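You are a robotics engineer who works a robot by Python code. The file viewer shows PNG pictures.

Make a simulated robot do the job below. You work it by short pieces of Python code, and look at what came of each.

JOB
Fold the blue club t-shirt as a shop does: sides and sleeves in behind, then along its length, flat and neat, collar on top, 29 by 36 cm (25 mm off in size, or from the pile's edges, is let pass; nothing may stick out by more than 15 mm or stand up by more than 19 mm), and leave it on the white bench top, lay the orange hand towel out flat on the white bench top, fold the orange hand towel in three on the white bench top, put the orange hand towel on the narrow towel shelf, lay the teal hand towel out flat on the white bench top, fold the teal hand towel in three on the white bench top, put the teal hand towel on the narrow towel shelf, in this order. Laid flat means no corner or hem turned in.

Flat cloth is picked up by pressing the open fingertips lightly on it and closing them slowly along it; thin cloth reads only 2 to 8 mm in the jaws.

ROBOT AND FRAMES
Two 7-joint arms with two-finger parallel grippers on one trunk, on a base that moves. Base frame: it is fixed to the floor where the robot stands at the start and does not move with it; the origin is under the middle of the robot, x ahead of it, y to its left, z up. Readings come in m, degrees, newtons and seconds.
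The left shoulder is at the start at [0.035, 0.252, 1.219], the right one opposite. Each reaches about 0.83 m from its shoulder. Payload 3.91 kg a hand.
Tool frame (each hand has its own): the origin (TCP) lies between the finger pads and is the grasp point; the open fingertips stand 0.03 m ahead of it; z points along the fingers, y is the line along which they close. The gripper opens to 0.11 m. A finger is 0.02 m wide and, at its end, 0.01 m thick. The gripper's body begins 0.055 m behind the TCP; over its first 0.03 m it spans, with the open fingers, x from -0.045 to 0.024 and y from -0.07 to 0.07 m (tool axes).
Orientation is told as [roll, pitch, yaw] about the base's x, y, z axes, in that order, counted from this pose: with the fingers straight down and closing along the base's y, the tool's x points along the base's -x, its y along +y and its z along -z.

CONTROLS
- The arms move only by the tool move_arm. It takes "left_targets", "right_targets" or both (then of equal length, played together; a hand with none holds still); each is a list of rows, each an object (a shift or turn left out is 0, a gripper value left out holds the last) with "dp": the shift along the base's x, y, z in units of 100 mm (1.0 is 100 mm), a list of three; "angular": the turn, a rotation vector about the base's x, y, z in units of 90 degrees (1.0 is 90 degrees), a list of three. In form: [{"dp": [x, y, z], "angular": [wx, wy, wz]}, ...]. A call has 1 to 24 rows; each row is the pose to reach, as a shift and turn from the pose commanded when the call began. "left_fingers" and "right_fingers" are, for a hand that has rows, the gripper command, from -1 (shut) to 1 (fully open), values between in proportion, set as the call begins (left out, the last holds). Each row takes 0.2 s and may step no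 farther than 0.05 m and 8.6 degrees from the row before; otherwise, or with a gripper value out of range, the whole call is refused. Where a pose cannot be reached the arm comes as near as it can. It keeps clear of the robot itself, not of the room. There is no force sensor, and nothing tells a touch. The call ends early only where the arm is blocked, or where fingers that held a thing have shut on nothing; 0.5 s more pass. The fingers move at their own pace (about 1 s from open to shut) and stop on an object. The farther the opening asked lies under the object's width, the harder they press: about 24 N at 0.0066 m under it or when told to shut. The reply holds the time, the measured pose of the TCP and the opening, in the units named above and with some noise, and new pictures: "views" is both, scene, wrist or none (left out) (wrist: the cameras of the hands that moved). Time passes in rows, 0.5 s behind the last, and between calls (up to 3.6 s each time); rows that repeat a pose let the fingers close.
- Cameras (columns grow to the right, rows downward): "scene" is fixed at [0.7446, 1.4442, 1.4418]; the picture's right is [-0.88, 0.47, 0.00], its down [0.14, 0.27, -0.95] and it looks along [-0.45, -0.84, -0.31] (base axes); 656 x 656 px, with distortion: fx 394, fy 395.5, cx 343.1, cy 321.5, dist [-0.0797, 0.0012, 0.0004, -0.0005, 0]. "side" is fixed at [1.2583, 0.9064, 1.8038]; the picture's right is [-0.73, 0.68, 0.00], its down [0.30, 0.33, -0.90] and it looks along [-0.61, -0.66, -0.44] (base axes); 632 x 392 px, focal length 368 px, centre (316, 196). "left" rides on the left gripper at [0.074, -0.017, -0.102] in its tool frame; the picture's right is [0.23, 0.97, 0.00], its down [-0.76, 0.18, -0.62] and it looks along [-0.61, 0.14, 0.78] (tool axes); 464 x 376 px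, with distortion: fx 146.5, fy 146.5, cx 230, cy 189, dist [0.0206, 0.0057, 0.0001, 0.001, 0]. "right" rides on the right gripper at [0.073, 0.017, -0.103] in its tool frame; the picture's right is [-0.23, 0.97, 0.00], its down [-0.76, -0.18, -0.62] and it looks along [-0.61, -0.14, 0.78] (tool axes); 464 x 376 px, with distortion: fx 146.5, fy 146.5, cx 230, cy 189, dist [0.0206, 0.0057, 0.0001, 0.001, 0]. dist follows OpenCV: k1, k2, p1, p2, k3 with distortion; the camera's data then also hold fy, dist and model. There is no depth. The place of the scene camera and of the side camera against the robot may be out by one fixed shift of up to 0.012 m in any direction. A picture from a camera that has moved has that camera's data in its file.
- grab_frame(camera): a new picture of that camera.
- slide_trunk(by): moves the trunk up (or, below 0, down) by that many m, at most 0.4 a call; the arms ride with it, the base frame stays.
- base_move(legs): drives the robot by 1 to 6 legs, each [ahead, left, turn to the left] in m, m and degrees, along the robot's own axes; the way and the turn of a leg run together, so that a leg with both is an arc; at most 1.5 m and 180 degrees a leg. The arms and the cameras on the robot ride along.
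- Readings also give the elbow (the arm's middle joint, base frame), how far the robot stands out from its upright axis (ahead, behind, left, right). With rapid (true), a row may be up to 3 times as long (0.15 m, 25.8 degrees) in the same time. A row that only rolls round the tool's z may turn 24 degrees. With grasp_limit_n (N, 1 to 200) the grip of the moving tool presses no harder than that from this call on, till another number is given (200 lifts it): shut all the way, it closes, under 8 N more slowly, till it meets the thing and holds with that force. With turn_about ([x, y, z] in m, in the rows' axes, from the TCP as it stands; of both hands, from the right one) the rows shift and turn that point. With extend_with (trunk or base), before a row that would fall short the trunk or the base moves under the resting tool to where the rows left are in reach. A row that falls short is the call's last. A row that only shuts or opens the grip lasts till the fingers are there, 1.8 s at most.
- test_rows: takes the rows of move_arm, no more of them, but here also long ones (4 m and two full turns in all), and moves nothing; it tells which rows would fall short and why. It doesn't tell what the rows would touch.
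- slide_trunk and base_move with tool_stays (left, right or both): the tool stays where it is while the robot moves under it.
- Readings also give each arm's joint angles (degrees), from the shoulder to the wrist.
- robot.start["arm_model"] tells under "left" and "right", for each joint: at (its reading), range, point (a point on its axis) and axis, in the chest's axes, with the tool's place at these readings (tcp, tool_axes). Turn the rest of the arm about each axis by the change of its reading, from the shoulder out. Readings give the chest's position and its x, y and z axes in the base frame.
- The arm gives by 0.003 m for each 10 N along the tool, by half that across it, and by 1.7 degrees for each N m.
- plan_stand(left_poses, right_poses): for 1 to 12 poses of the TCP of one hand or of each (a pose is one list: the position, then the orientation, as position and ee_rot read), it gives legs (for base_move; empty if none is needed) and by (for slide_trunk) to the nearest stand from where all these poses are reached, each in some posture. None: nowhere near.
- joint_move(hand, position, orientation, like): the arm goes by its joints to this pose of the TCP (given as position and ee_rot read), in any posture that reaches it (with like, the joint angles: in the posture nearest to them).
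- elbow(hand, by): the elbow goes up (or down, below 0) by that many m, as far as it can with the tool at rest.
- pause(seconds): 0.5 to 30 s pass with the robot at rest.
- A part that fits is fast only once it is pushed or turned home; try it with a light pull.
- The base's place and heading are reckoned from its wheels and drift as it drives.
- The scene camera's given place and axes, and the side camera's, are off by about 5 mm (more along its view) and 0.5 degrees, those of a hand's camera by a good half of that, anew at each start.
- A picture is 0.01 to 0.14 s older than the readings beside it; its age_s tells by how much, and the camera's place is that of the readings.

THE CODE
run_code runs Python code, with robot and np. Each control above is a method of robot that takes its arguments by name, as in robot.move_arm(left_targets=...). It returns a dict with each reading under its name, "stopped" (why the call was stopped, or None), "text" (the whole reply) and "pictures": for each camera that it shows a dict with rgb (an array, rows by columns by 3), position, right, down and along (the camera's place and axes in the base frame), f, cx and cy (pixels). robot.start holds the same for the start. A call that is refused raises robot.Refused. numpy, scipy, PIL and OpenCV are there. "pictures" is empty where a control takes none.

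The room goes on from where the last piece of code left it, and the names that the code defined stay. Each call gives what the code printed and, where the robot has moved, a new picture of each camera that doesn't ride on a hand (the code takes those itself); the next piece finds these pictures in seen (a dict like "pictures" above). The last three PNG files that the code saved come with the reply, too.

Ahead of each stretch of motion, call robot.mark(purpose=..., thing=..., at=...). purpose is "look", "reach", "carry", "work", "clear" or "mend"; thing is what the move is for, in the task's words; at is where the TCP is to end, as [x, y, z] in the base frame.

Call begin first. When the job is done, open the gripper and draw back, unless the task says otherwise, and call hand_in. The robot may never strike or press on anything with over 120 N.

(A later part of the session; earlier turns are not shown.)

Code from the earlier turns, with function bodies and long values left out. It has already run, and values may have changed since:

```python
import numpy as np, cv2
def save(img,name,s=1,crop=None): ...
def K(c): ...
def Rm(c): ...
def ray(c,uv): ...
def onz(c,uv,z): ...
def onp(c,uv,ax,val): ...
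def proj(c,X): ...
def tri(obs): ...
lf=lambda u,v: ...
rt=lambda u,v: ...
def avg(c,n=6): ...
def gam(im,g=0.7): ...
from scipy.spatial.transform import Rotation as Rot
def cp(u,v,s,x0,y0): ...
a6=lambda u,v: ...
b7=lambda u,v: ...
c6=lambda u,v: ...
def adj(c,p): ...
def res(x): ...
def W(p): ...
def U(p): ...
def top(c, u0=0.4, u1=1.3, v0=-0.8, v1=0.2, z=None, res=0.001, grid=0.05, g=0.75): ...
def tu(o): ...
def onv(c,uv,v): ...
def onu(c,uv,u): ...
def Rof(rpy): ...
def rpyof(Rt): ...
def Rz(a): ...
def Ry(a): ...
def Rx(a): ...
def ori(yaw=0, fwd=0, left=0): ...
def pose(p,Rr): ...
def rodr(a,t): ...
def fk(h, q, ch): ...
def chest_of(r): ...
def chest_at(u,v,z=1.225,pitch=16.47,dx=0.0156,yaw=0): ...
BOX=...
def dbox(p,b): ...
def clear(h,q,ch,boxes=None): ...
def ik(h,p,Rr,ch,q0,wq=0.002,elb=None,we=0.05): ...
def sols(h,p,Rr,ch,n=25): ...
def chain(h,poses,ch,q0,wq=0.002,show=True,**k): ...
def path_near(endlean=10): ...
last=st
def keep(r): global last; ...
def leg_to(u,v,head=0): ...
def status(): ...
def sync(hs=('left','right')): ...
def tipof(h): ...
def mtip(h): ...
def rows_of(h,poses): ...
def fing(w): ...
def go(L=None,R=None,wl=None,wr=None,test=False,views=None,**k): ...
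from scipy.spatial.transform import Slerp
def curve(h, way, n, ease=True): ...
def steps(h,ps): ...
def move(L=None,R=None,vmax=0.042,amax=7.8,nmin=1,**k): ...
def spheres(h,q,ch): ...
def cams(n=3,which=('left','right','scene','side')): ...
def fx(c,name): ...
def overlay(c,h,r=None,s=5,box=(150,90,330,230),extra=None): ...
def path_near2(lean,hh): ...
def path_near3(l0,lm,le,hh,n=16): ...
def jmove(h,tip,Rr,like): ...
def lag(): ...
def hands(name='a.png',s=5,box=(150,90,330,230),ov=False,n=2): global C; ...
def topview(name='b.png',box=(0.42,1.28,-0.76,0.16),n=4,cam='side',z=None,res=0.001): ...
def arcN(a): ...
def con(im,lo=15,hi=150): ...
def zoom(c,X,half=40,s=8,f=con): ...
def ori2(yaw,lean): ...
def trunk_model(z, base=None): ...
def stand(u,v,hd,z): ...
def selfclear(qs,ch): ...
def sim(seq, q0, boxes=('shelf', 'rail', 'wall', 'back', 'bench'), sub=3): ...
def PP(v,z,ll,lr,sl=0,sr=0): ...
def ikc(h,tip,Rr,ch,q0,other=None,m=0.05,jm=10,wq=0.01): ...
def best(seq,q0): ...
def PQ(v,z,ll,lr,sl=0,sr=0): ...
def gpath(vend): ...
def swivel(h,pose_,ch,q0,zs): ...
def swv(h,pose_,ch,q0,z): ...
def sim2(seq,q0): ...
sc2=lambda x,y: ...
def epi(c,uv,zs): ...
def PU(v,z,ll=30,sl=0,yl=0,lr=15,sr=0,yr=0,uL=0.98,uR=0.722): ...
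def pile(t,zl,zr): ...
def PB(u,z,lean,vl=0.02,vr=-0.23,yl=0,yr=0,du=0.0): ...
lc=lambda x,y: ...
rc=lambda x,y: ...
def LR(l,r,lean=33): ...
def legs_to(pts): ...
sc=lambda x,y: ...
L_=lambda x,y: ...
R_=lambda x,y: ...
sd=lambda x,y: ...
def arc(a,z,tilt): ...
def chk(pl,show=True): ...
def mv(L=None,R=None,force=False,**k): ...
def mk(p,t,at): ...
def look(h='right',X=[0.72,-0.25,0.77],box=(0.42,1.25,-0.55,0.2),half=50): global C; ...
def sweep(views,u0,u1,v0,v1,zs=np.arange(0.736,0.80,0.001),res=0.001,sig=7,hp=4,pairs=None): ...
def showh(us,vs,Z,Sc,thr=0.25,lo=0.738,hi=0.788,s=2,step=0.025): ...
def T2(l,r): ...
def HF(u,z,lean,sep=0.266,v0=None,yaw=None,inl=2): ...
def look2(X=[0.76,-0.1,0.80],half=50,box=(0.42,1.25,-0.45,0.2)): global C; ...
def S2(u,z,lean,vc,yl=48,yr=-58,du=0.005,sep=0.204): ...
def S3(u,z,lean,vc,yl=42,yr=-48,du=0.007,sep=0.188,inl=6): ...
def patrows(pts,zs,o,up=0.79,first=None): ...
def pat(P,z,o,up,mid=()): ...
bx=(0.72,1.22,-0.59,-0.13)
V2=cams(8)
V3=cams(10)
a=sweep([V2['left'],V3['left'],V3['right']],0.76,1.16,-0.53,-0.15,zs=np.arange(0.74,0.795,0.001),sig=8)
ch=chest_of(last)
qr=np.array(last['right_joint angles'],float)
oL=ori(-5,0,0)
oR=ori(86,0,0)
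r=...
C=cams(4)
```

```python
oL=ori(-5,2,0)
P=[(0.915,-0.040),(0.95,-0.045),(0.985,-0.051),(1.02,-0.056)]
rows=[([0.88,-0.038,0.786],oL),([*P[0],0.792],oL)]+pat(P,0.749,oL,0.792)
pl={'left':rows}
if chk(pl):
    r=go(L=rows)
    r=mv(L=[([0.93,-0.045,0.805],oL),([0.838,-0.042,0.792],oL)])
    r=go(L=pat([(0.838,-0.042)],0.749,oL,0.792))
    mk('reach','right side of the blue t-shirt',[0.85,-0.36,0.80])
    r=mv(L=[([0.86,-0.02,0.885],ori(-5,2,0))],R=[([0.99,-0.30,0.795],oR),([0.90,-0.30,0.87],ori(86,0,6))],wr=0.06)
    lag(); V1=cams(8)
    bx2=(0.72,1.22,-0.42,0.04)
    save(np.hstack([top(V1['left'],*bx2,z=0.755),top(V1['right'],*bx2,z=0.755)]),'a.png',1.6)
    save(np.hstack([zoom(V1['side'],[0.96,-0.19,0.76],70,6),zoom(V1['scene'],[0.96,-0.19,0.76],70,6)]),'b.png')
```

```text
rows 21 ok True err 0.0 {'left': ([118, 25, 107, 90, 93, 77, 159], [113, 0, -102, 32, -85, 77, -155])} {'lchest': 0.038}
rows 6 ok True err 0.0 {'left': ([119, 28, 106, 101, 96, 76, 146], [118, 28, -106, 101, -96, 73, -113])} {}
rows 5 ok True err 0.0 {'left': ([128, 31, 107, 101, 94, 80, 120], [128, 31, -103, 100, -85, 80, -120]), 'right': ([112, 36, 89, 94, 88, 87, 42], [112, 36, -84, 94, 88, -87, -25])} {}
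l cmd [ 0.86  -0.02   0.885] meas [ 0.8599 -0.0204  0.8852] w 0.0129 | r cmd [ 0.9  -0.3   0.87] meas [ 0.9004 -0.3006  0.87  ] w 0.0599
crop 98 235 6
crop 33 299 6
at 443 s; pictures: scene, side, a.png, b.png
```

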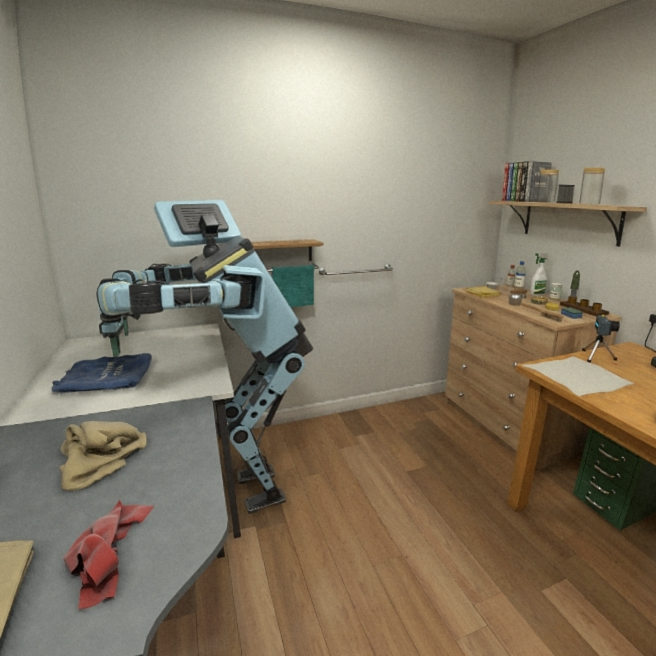

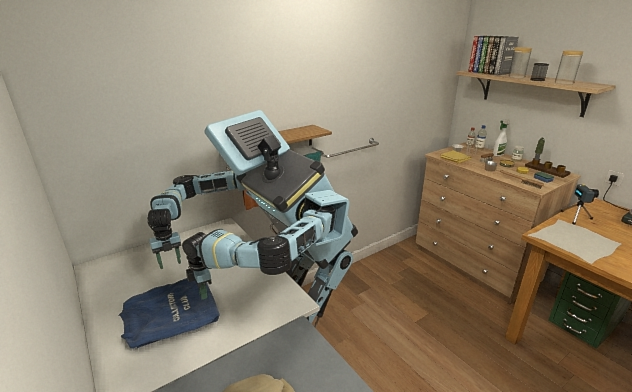

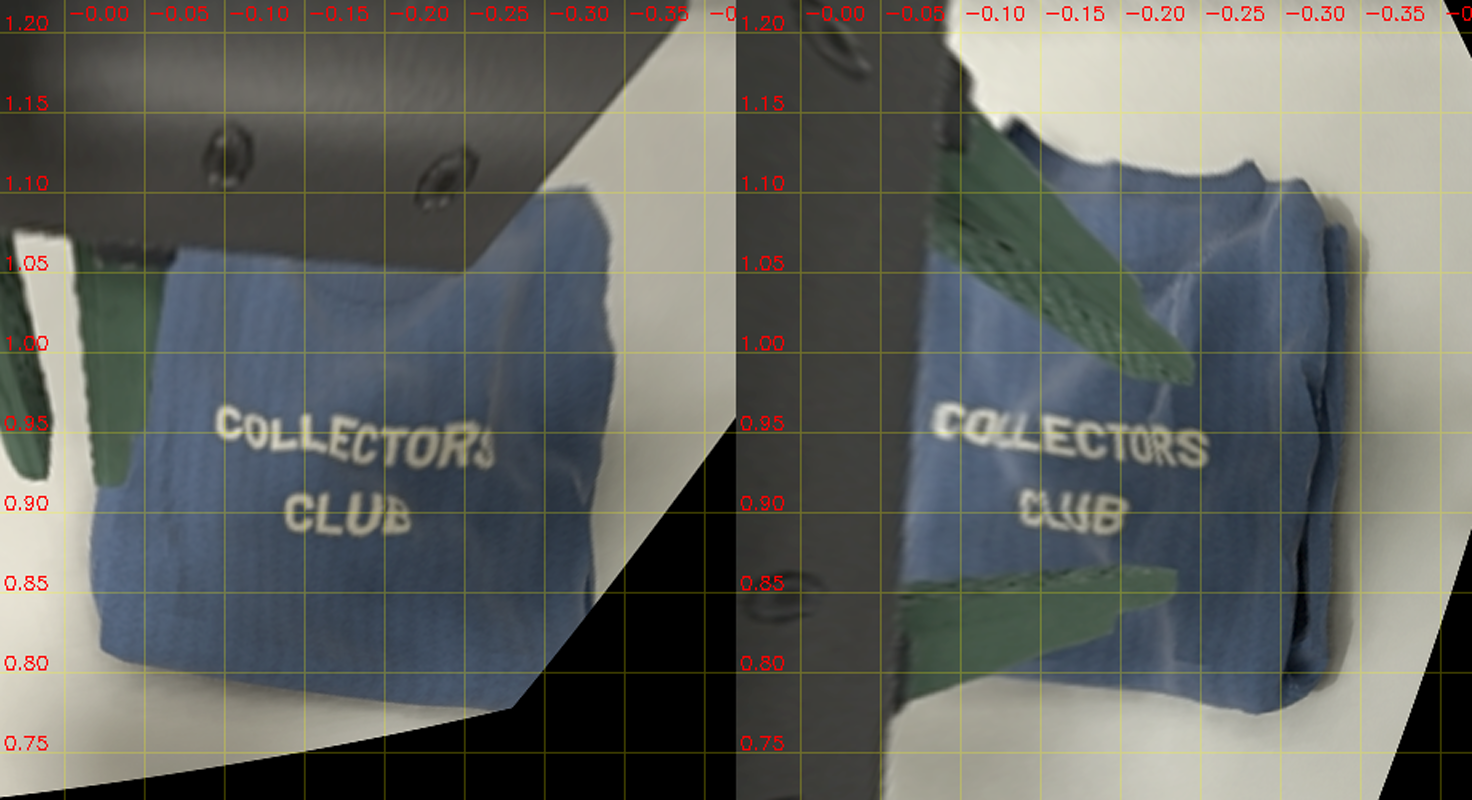

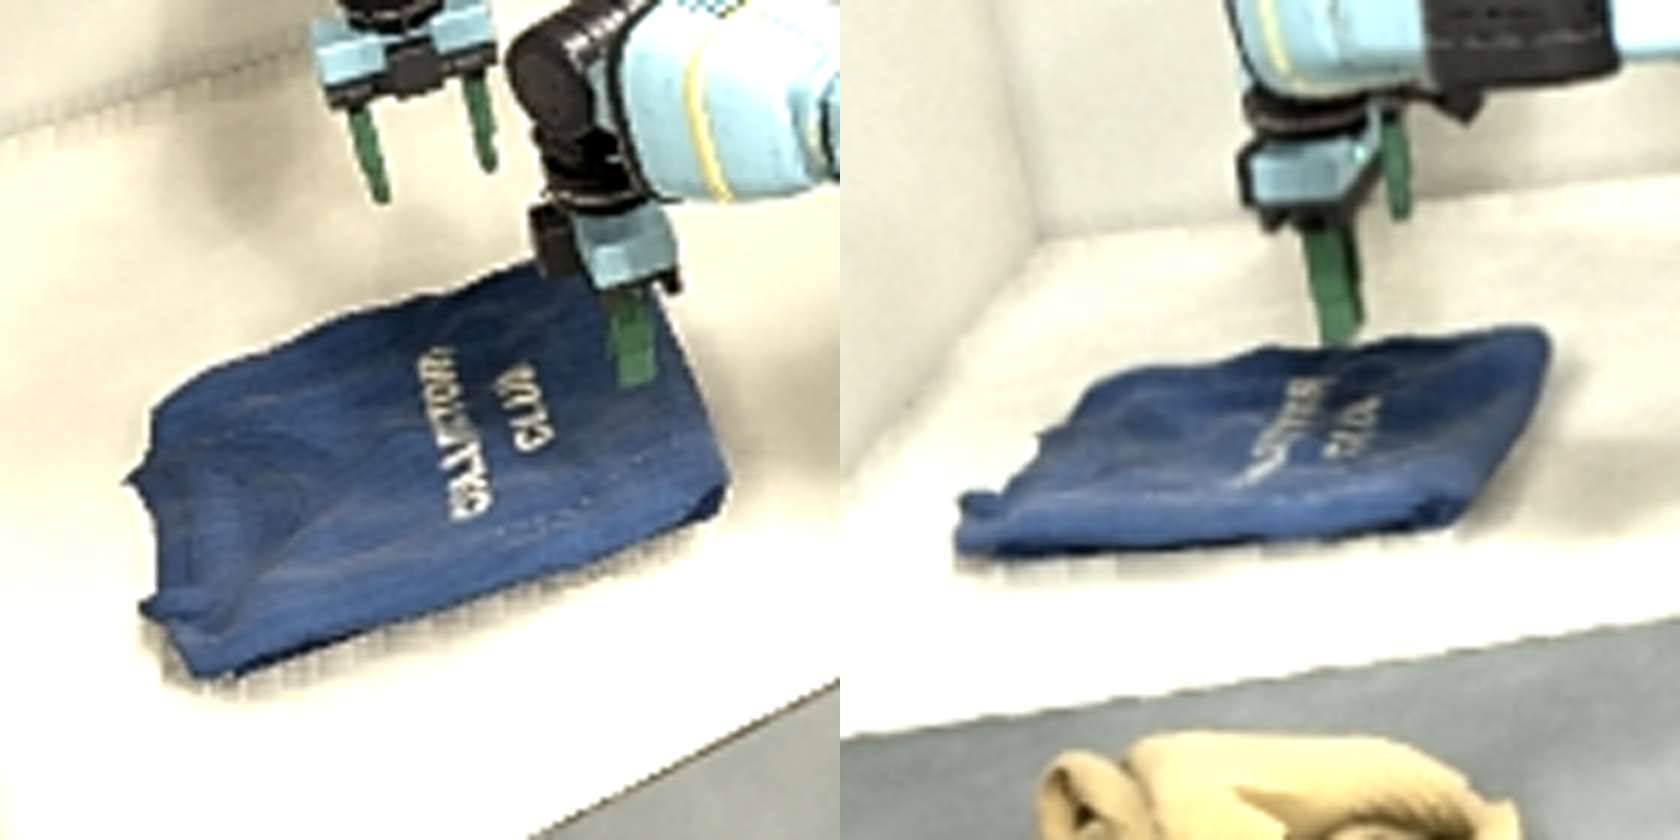

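```python
oL=ori(-5,0,-6); oR=ori(87,0,20)
mk('work','square up the side of the blue t-shirt',[0.838,-0.31,0.775])
r=mv(L=[([0.86,-0.15,0.82],oL),([0.858,-0.168,0.77],oL),([0.858,-0.168,0.7445],oL)],R=[([0.845,-0.36,0.80],oR),([0.838,-0.36,0.765],oR),([0.838,-0.355,0.7455],oR)],wl=0.0)
if r:
    rows=[([0.838,v,z],oR) for v,z in((-0.342,0.7455),(-0.329,0.7455),(-0.317,0.746),(-0.306,0.7475),(-0.301,0.749),(-0.301,0.749))]
    if chk({'right':rows}): r=go(R=rows)
lag(); C=cams(4)
save(gam(np.hstack([C['left']['rgb'][:260],C['right']['rgb'][:260]]),0.6),'b.png',2)
save(np.hstack([zoom(C['side'],[0.96,-0.19,0.76],70,6),zoom(C['scene'],[0.96,-0.19,0.76],70,6)]),'c.png')
```

```text
rows 7 ok False err 0.0 {'left': ([127, 27, 106, 98, 92, 79, 118], [112, 8, -106, 80, -92, 66, -115]), 'right': ([110, 55, 85, 107, 89, 85, 36], [94, 54, -85, 105, 84, -63, -36])} {'rshelf': 0.049, 'rwall': 0.011}
NOT RUN
l cmd [ 0.86  -0.02   0.885] meas [ 0.8599 -0.0204  0.8852] w 0.0129 | r cmd [ 0.9  -0.3   0.87] meas [ 0.9004 -0.3006  0.87  ] w 0.0599
crop 98 235 6
crop 33 299 6
at 443 s; pictures: b.png, c.png
```

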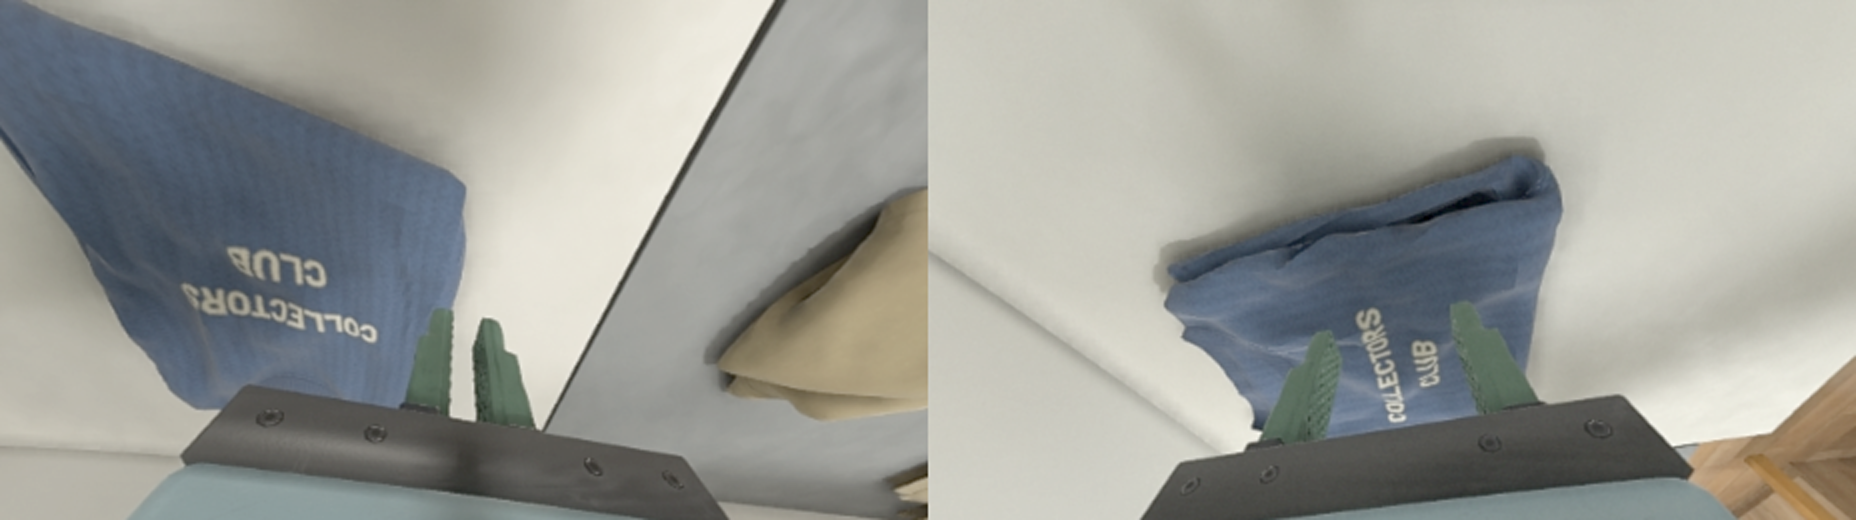

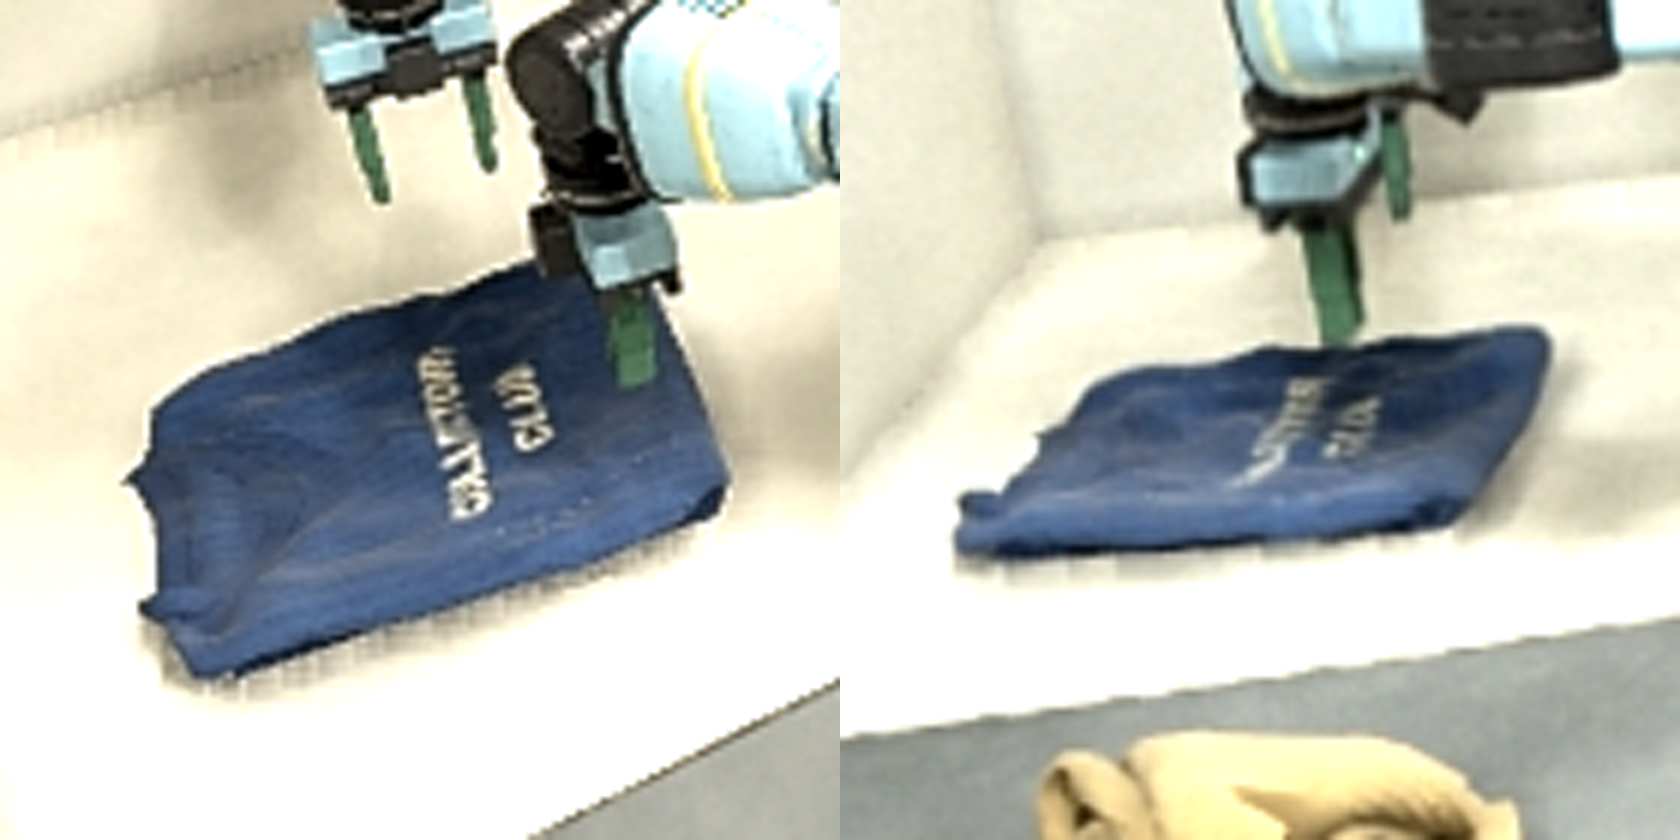

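```python
o1=ori(87,0,8)
r=mv(L=[([0.86,-0.15,0.82],oL),([0.858,-0.168,0.77],oL),([0.858,-0.168,0.7445],oL)],R=[([0.848,-0.353,0.80],o1),([0.84,-0.355,0.765],o1),([0.838,-0.352,0.7445],o1)],wl=0.0)
if r:
    rows=[([0.838,v,z],ori(87,0,l)) for v,z,l in((-0.340,0.745,10),(-0.328,0.745,13),(-0.317,0.746,16),(-0.306,0.7475,19),(-0.301,0.749,20),(-0.301,0.749,20))]
    if chk({'right':rows}): r=go(R=rows)
lag(); C=cams(4)
save(gam(np.hstack([C['left']['rgb'][:260],C['right']['rgb'][:260]]),0.6),'b.png',2)
save(np.hstack([zoom(C['side'],[0.96,-0.19,0.76],70,6),zoom(C['scene'],[0.96,-0.19,0.76],70,6)]),'c.png')
```

```text
rows 7 ok True err 0.0 {'left': ([127, 27, 106, 98, 92, 79, 118], [112, 8, -106, 80, -92, 66, -115]), 'right': ([111, 49, 89, 107, 87, 86, 26], [99, 48, -89, 105, 77, -73, -26])} {'rwall': 0.039}
rows 6 ok True err 0.0 {'right': ([98, 47, 88, 105, 81, 72, 28], [95, 46, -85, 105, 81, -64, -28])} {'rwall': 0.046}
l cmd [ 0.858  -0.168   0.7445] meas [ 0.8583 -0.1683  0.7449] w 0.0000 | r cmd [ 0.838 -0.301  0.749] meas [ 0.8385 -0.3015  0.7486] w 0.0599
crop 98 235 6
crop 33 299 6
at 446 s; pictures: scene, side, b.png, c.png
```

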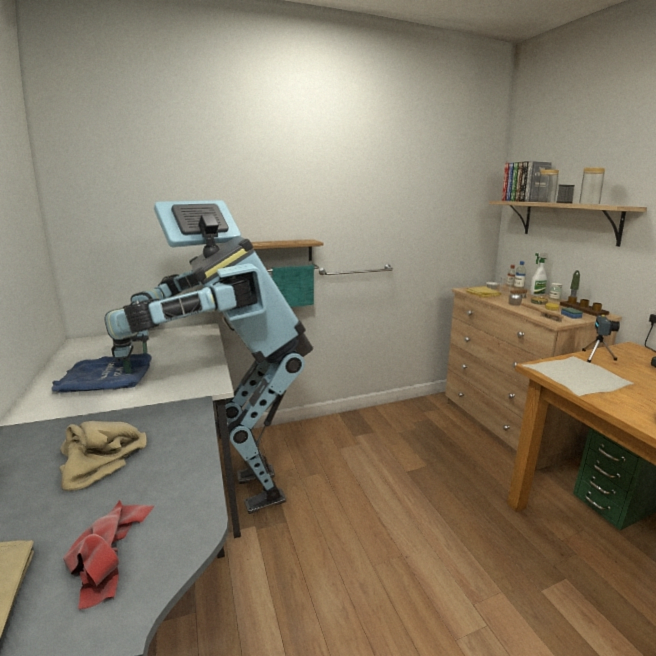

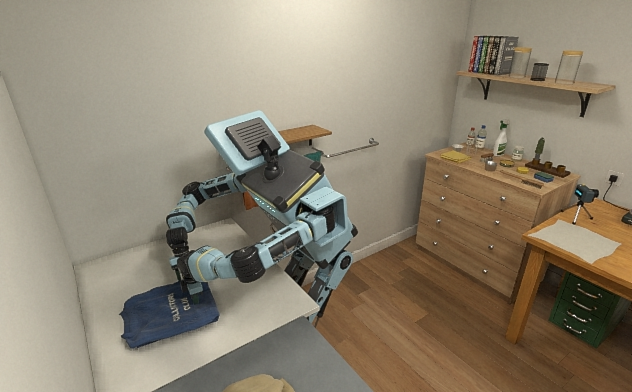

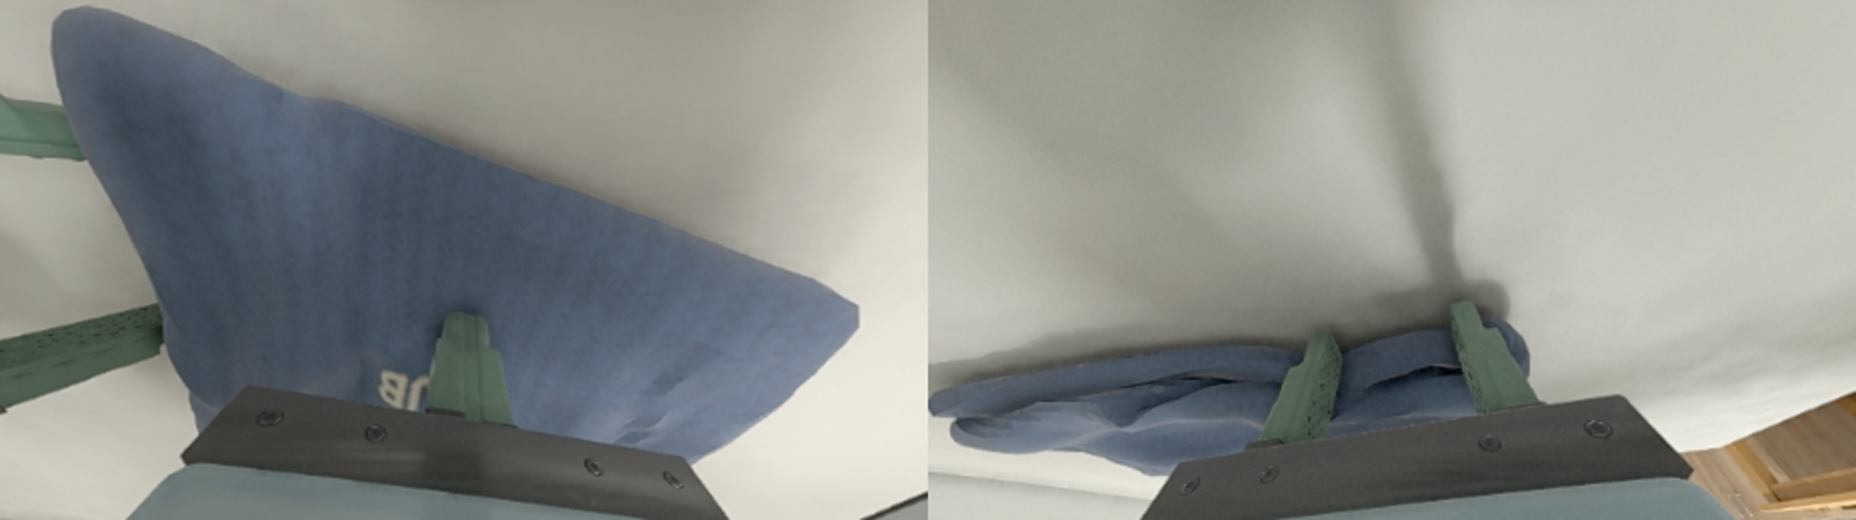

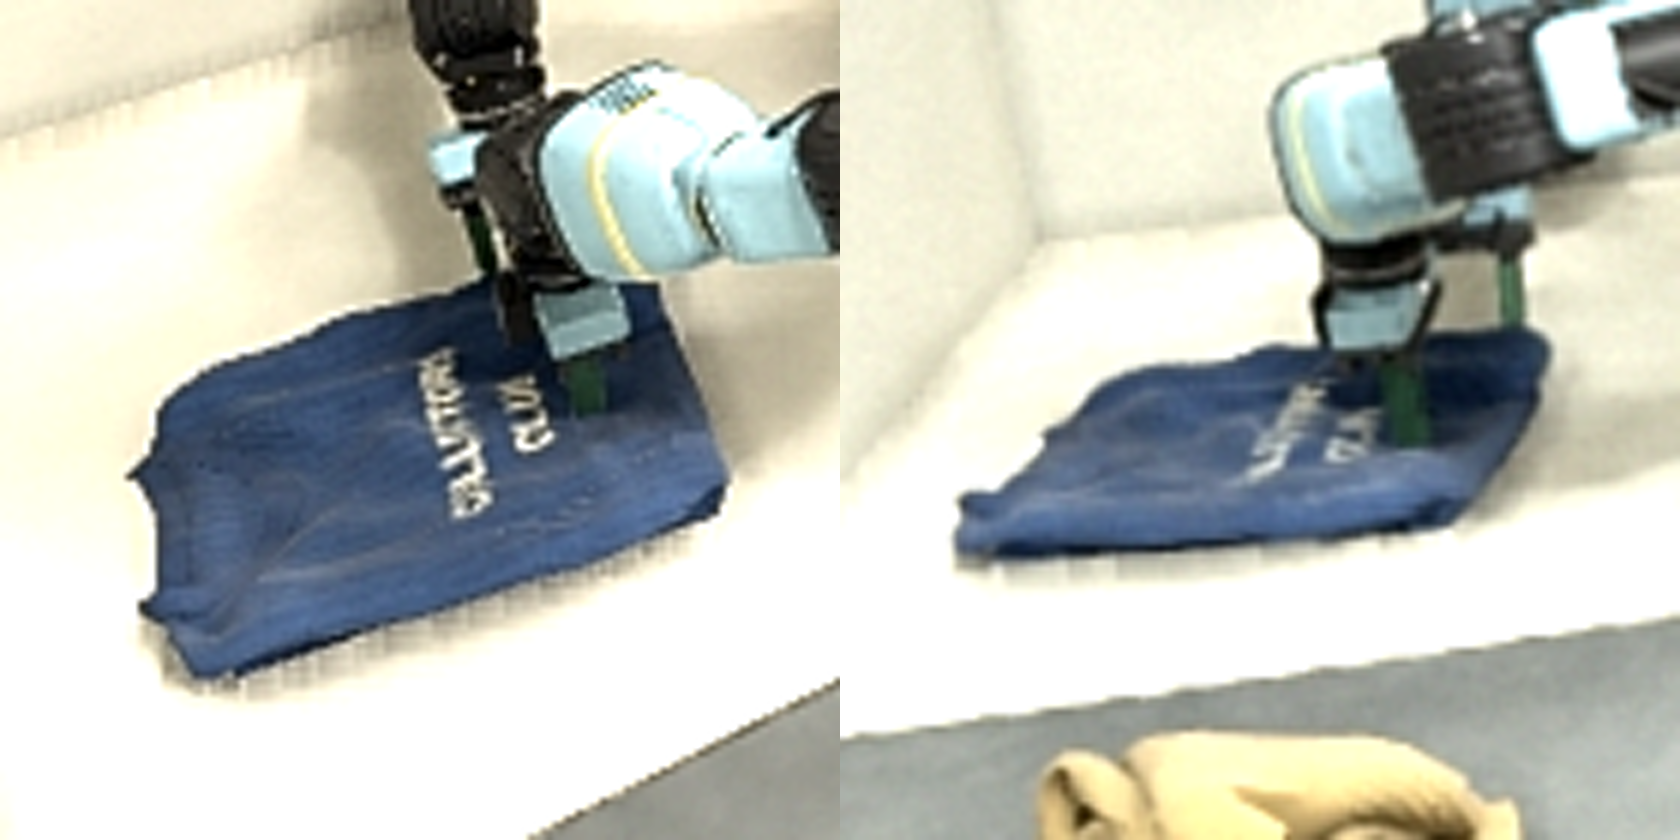

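```python
r=go(R=[([0.838,v,z],ori(87,0,l)) for v,z,l in((-0.312,0.7485,18),(-0.326,0.749,14),(-0.340,0.756,10))])
r=mv(L=[([0.858,-0.165,0.79],oL),([0.87,-0.04,0.88],ori(-5,2,0))],R=[([0.85,-0.34,0.80],ori(87,0,6)),([0.90,-0.29,0.87],ori(86,0,2))],wl=0.03)
lag(); V1=cams(8)
save(np.hstack([top(V1['left'],*bx2,z=0.755),top(V1['right'],*bx2,z=0.755)]),'a.png',1.6)
save(np.hstack([zoom(V1['side'],[0.96,-0.19,0.76],70,6),zoom(V1['scene'],[0.96,-0.19,0.76],70,6)]),'b.png')
save(gam(np.hstack([V1['left']['rgb'][:260],V1['right']['rgb'][:260]]),0.6),'c.png',2)
```

```text
rows 6 ok True err 0.0 {'left': ([127, 27, 105, 96, 90, 80, 120], [127, 27, -103, 96, -85, 80, -120]), 'right': ([113, 47, 88, 107, 86, 90, 25], [113, 32, -85, 92, 86, -90, -23])} {'rwall': 0.048}
l cmd [ 0.87 -0.04  0.88] meas [ 0.8697 -0.0395  0.8797] w 0.0300 | r cmd [ 0.9  -0.29  0.87] meas [ 0.9002 -0.2902  0.8696] w 0.0599
crop 98 235 6
crop 33 299 6
at 449 s; pictures: scene, side, a.png, b.png, c.png
```

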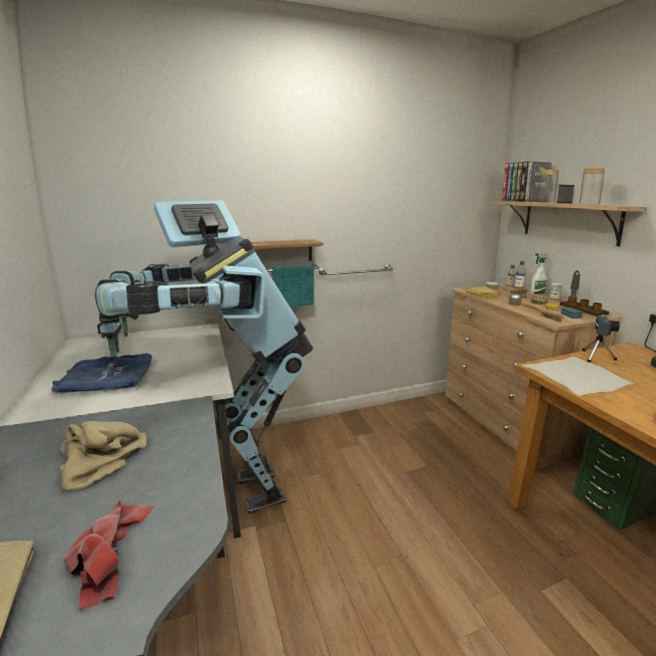

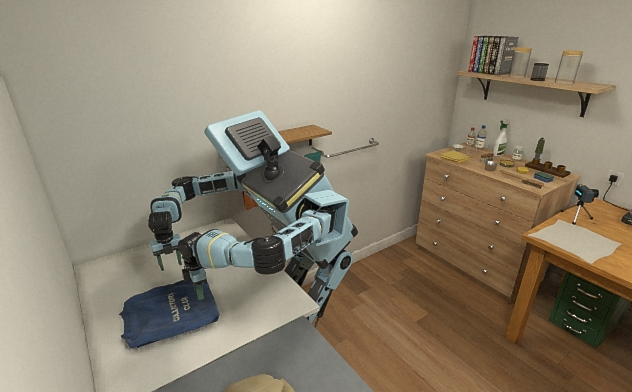

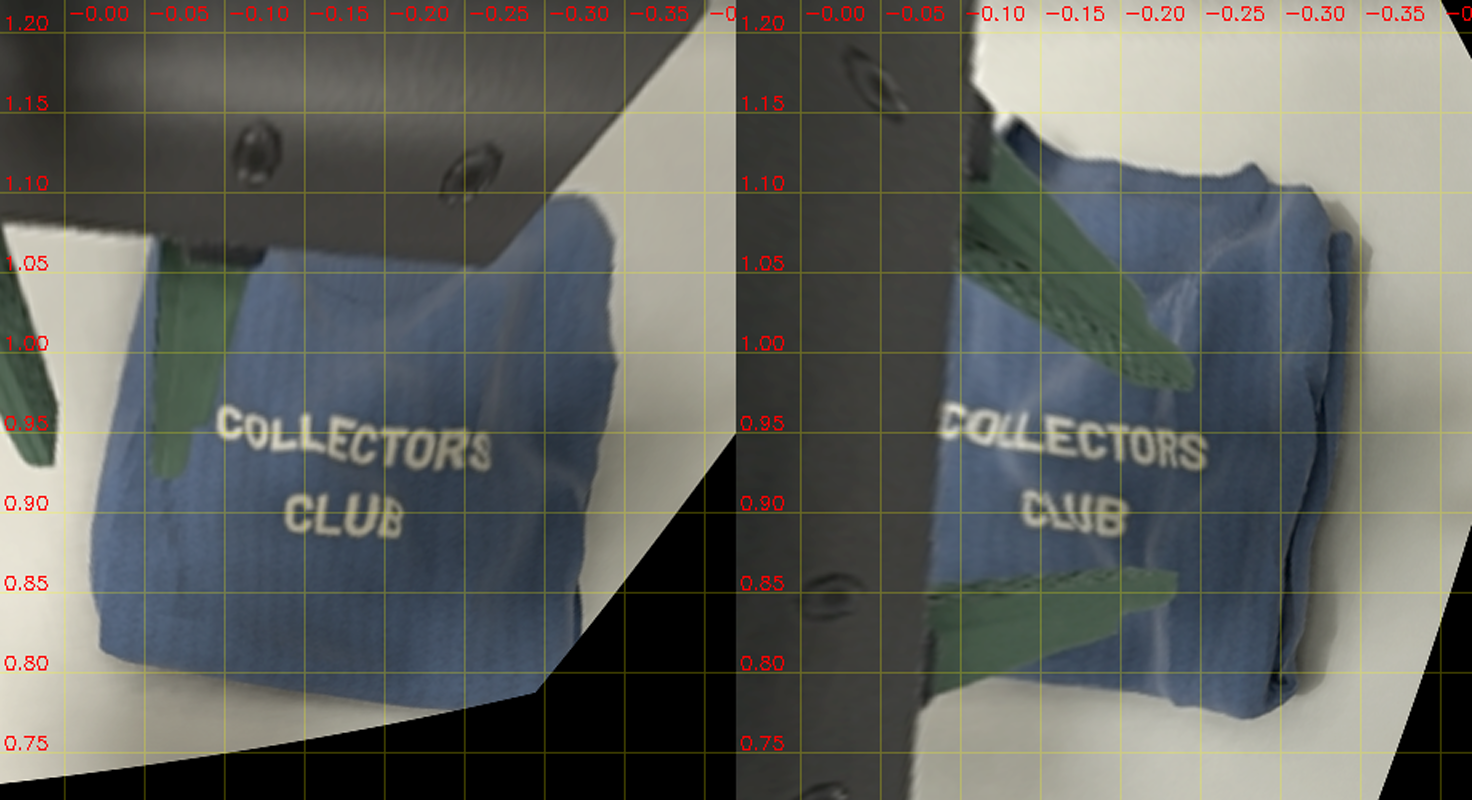

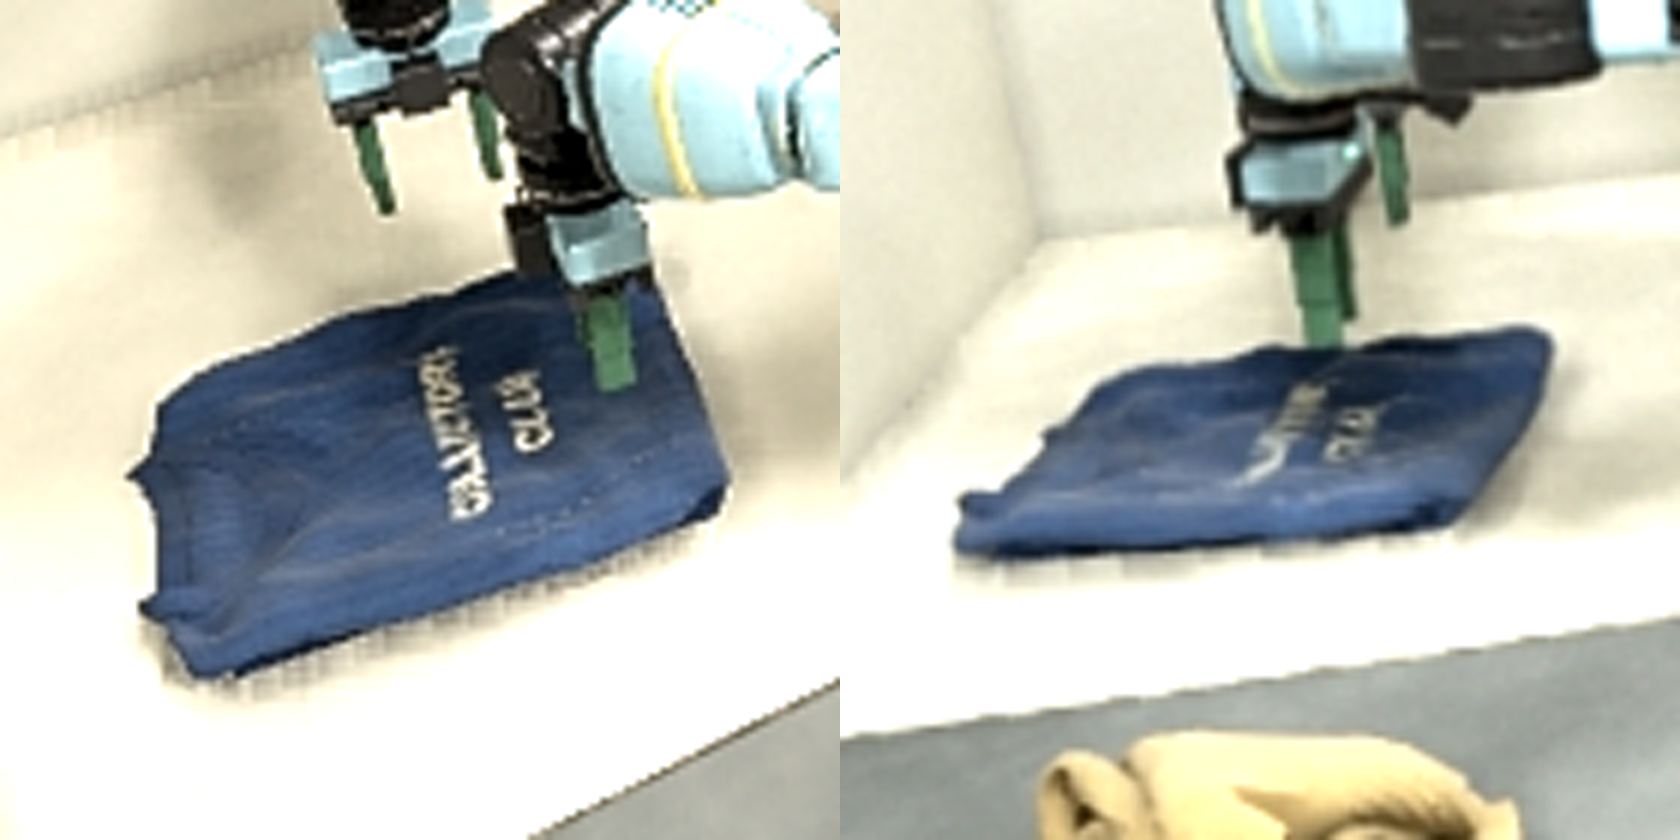

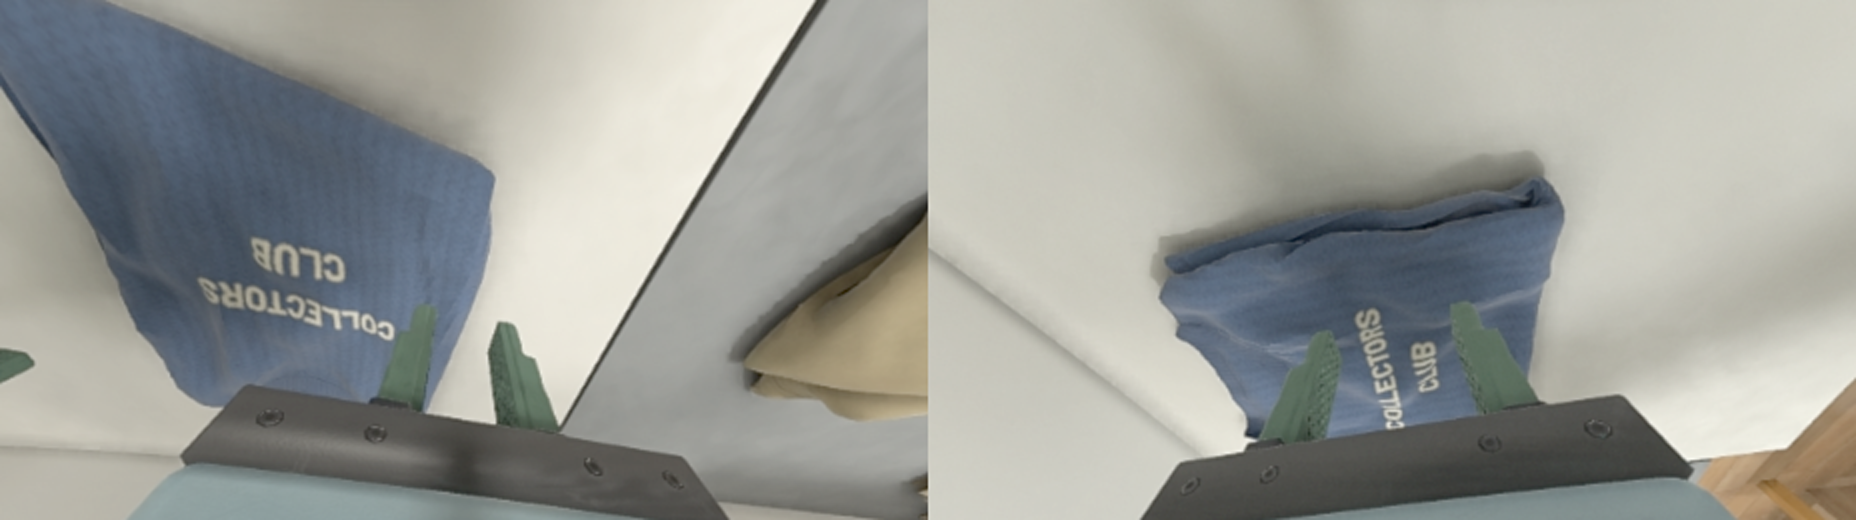

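```python
oL=ori(-5,2,-6); o1=ori(84,0,8)
mk('work','square up the side of the blue t-shirt',[0.96,-0.32,0.775])
r=mv(L=[([0.935,-0.13,0.82],oL),([0.945,-0.145,0.775],oL),([0.945,-0.145,0.747],oL)],R=[([0.95,-0.355,0.80],o1),([0.955,-0.36,0.765],o1),([0.955,-0.358,0.7445],o1)],wl=0.0)
if r:
    rows=[([0.955+(v+0.358)*0.1,v,z],ori(84,0,l)) for v,z,l in((-0.346,0.745,10),(-0.335,0.745,13),(-0.325,0.746,16),(-0.317,0.7475,19),(-0.317,0.7475,19),(-0.330,0.7475,16),(-0.343,0.748,13),(-0.355,0.756,10))]
    if chk({'right':rows}): r=go(R=rows)
    mk('reach','blue t-shirt (to slide it aside)',[0.90,-0.17,0.80])
    r=mv(L=[([0.945,-0.143,0.795],oL),([0.89,-0.04,0.88],ori(-5,2,0))],R=[([0.95,-0.35,0.80],ori(84,0,6)),([0.91,-0.28,0.87],ori(84,0,2))],wl=0.03,wr=0.08)
lag(); V2=cams(8)
save(np.hstack([top(V2['left'],*bx2,z=0.755),top(V2['right'],*bx2,z=0.755)]),'a.png',1.6)
save(np.hstack([zoom(V2['side'],[0.96,-0.19,0.76],70,6),zoom(V2['scene'],[0.96,-0.19,0.76],70,6)]),'b.png')
a=sweep([V1['left'],V2['left'],V1['right'],V2['right']],0.76,1.16,-0.37,0.01,zs=np.arange(0.74,0.795,0.001),sig=8)
save(showh(*a,hi=0.798,s=3),'c.png')
```

```text
rows 6 ok True err 0.0 {'left': ([126, 22, 104, 90, 88, 79, 133], [111, 4, -104, 58, -88, 68, -133]), 'right': ([112, 37, 86, 90, 86, 89, 43], [101, 35, -86, 74, 83, -75, -43])} {}
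rows 8 ok True err 0.0 {'right': ([101, 36, 85, 75, 89, 75, 47], [101, 36, -84, 75, 85, -75, -43])} {}
rows 6 ok True err 0.0 {'left': ([126, 25, 102, 91, 88, 81, 132], [126, 25, -101, 91, -86, 81, -123]), 'right': ([113, 36, 85, 89, 86, 90, 41], [113, 30, -85, 89, 86, -90, -22])} {}
l cmd [ 0.89 -0.04  0.88] meas [ 0.8899 -0.04    0.8803] w 0.0300 | r cmd [ 0.91 -0.28  0.87] meas [ 0.9105 -0.2797  0.8699] w 0.0799
crop 98 235 6
crop 33 299 6
at 455 s; pictures: scene, side, a.png, b.png, c.png
```

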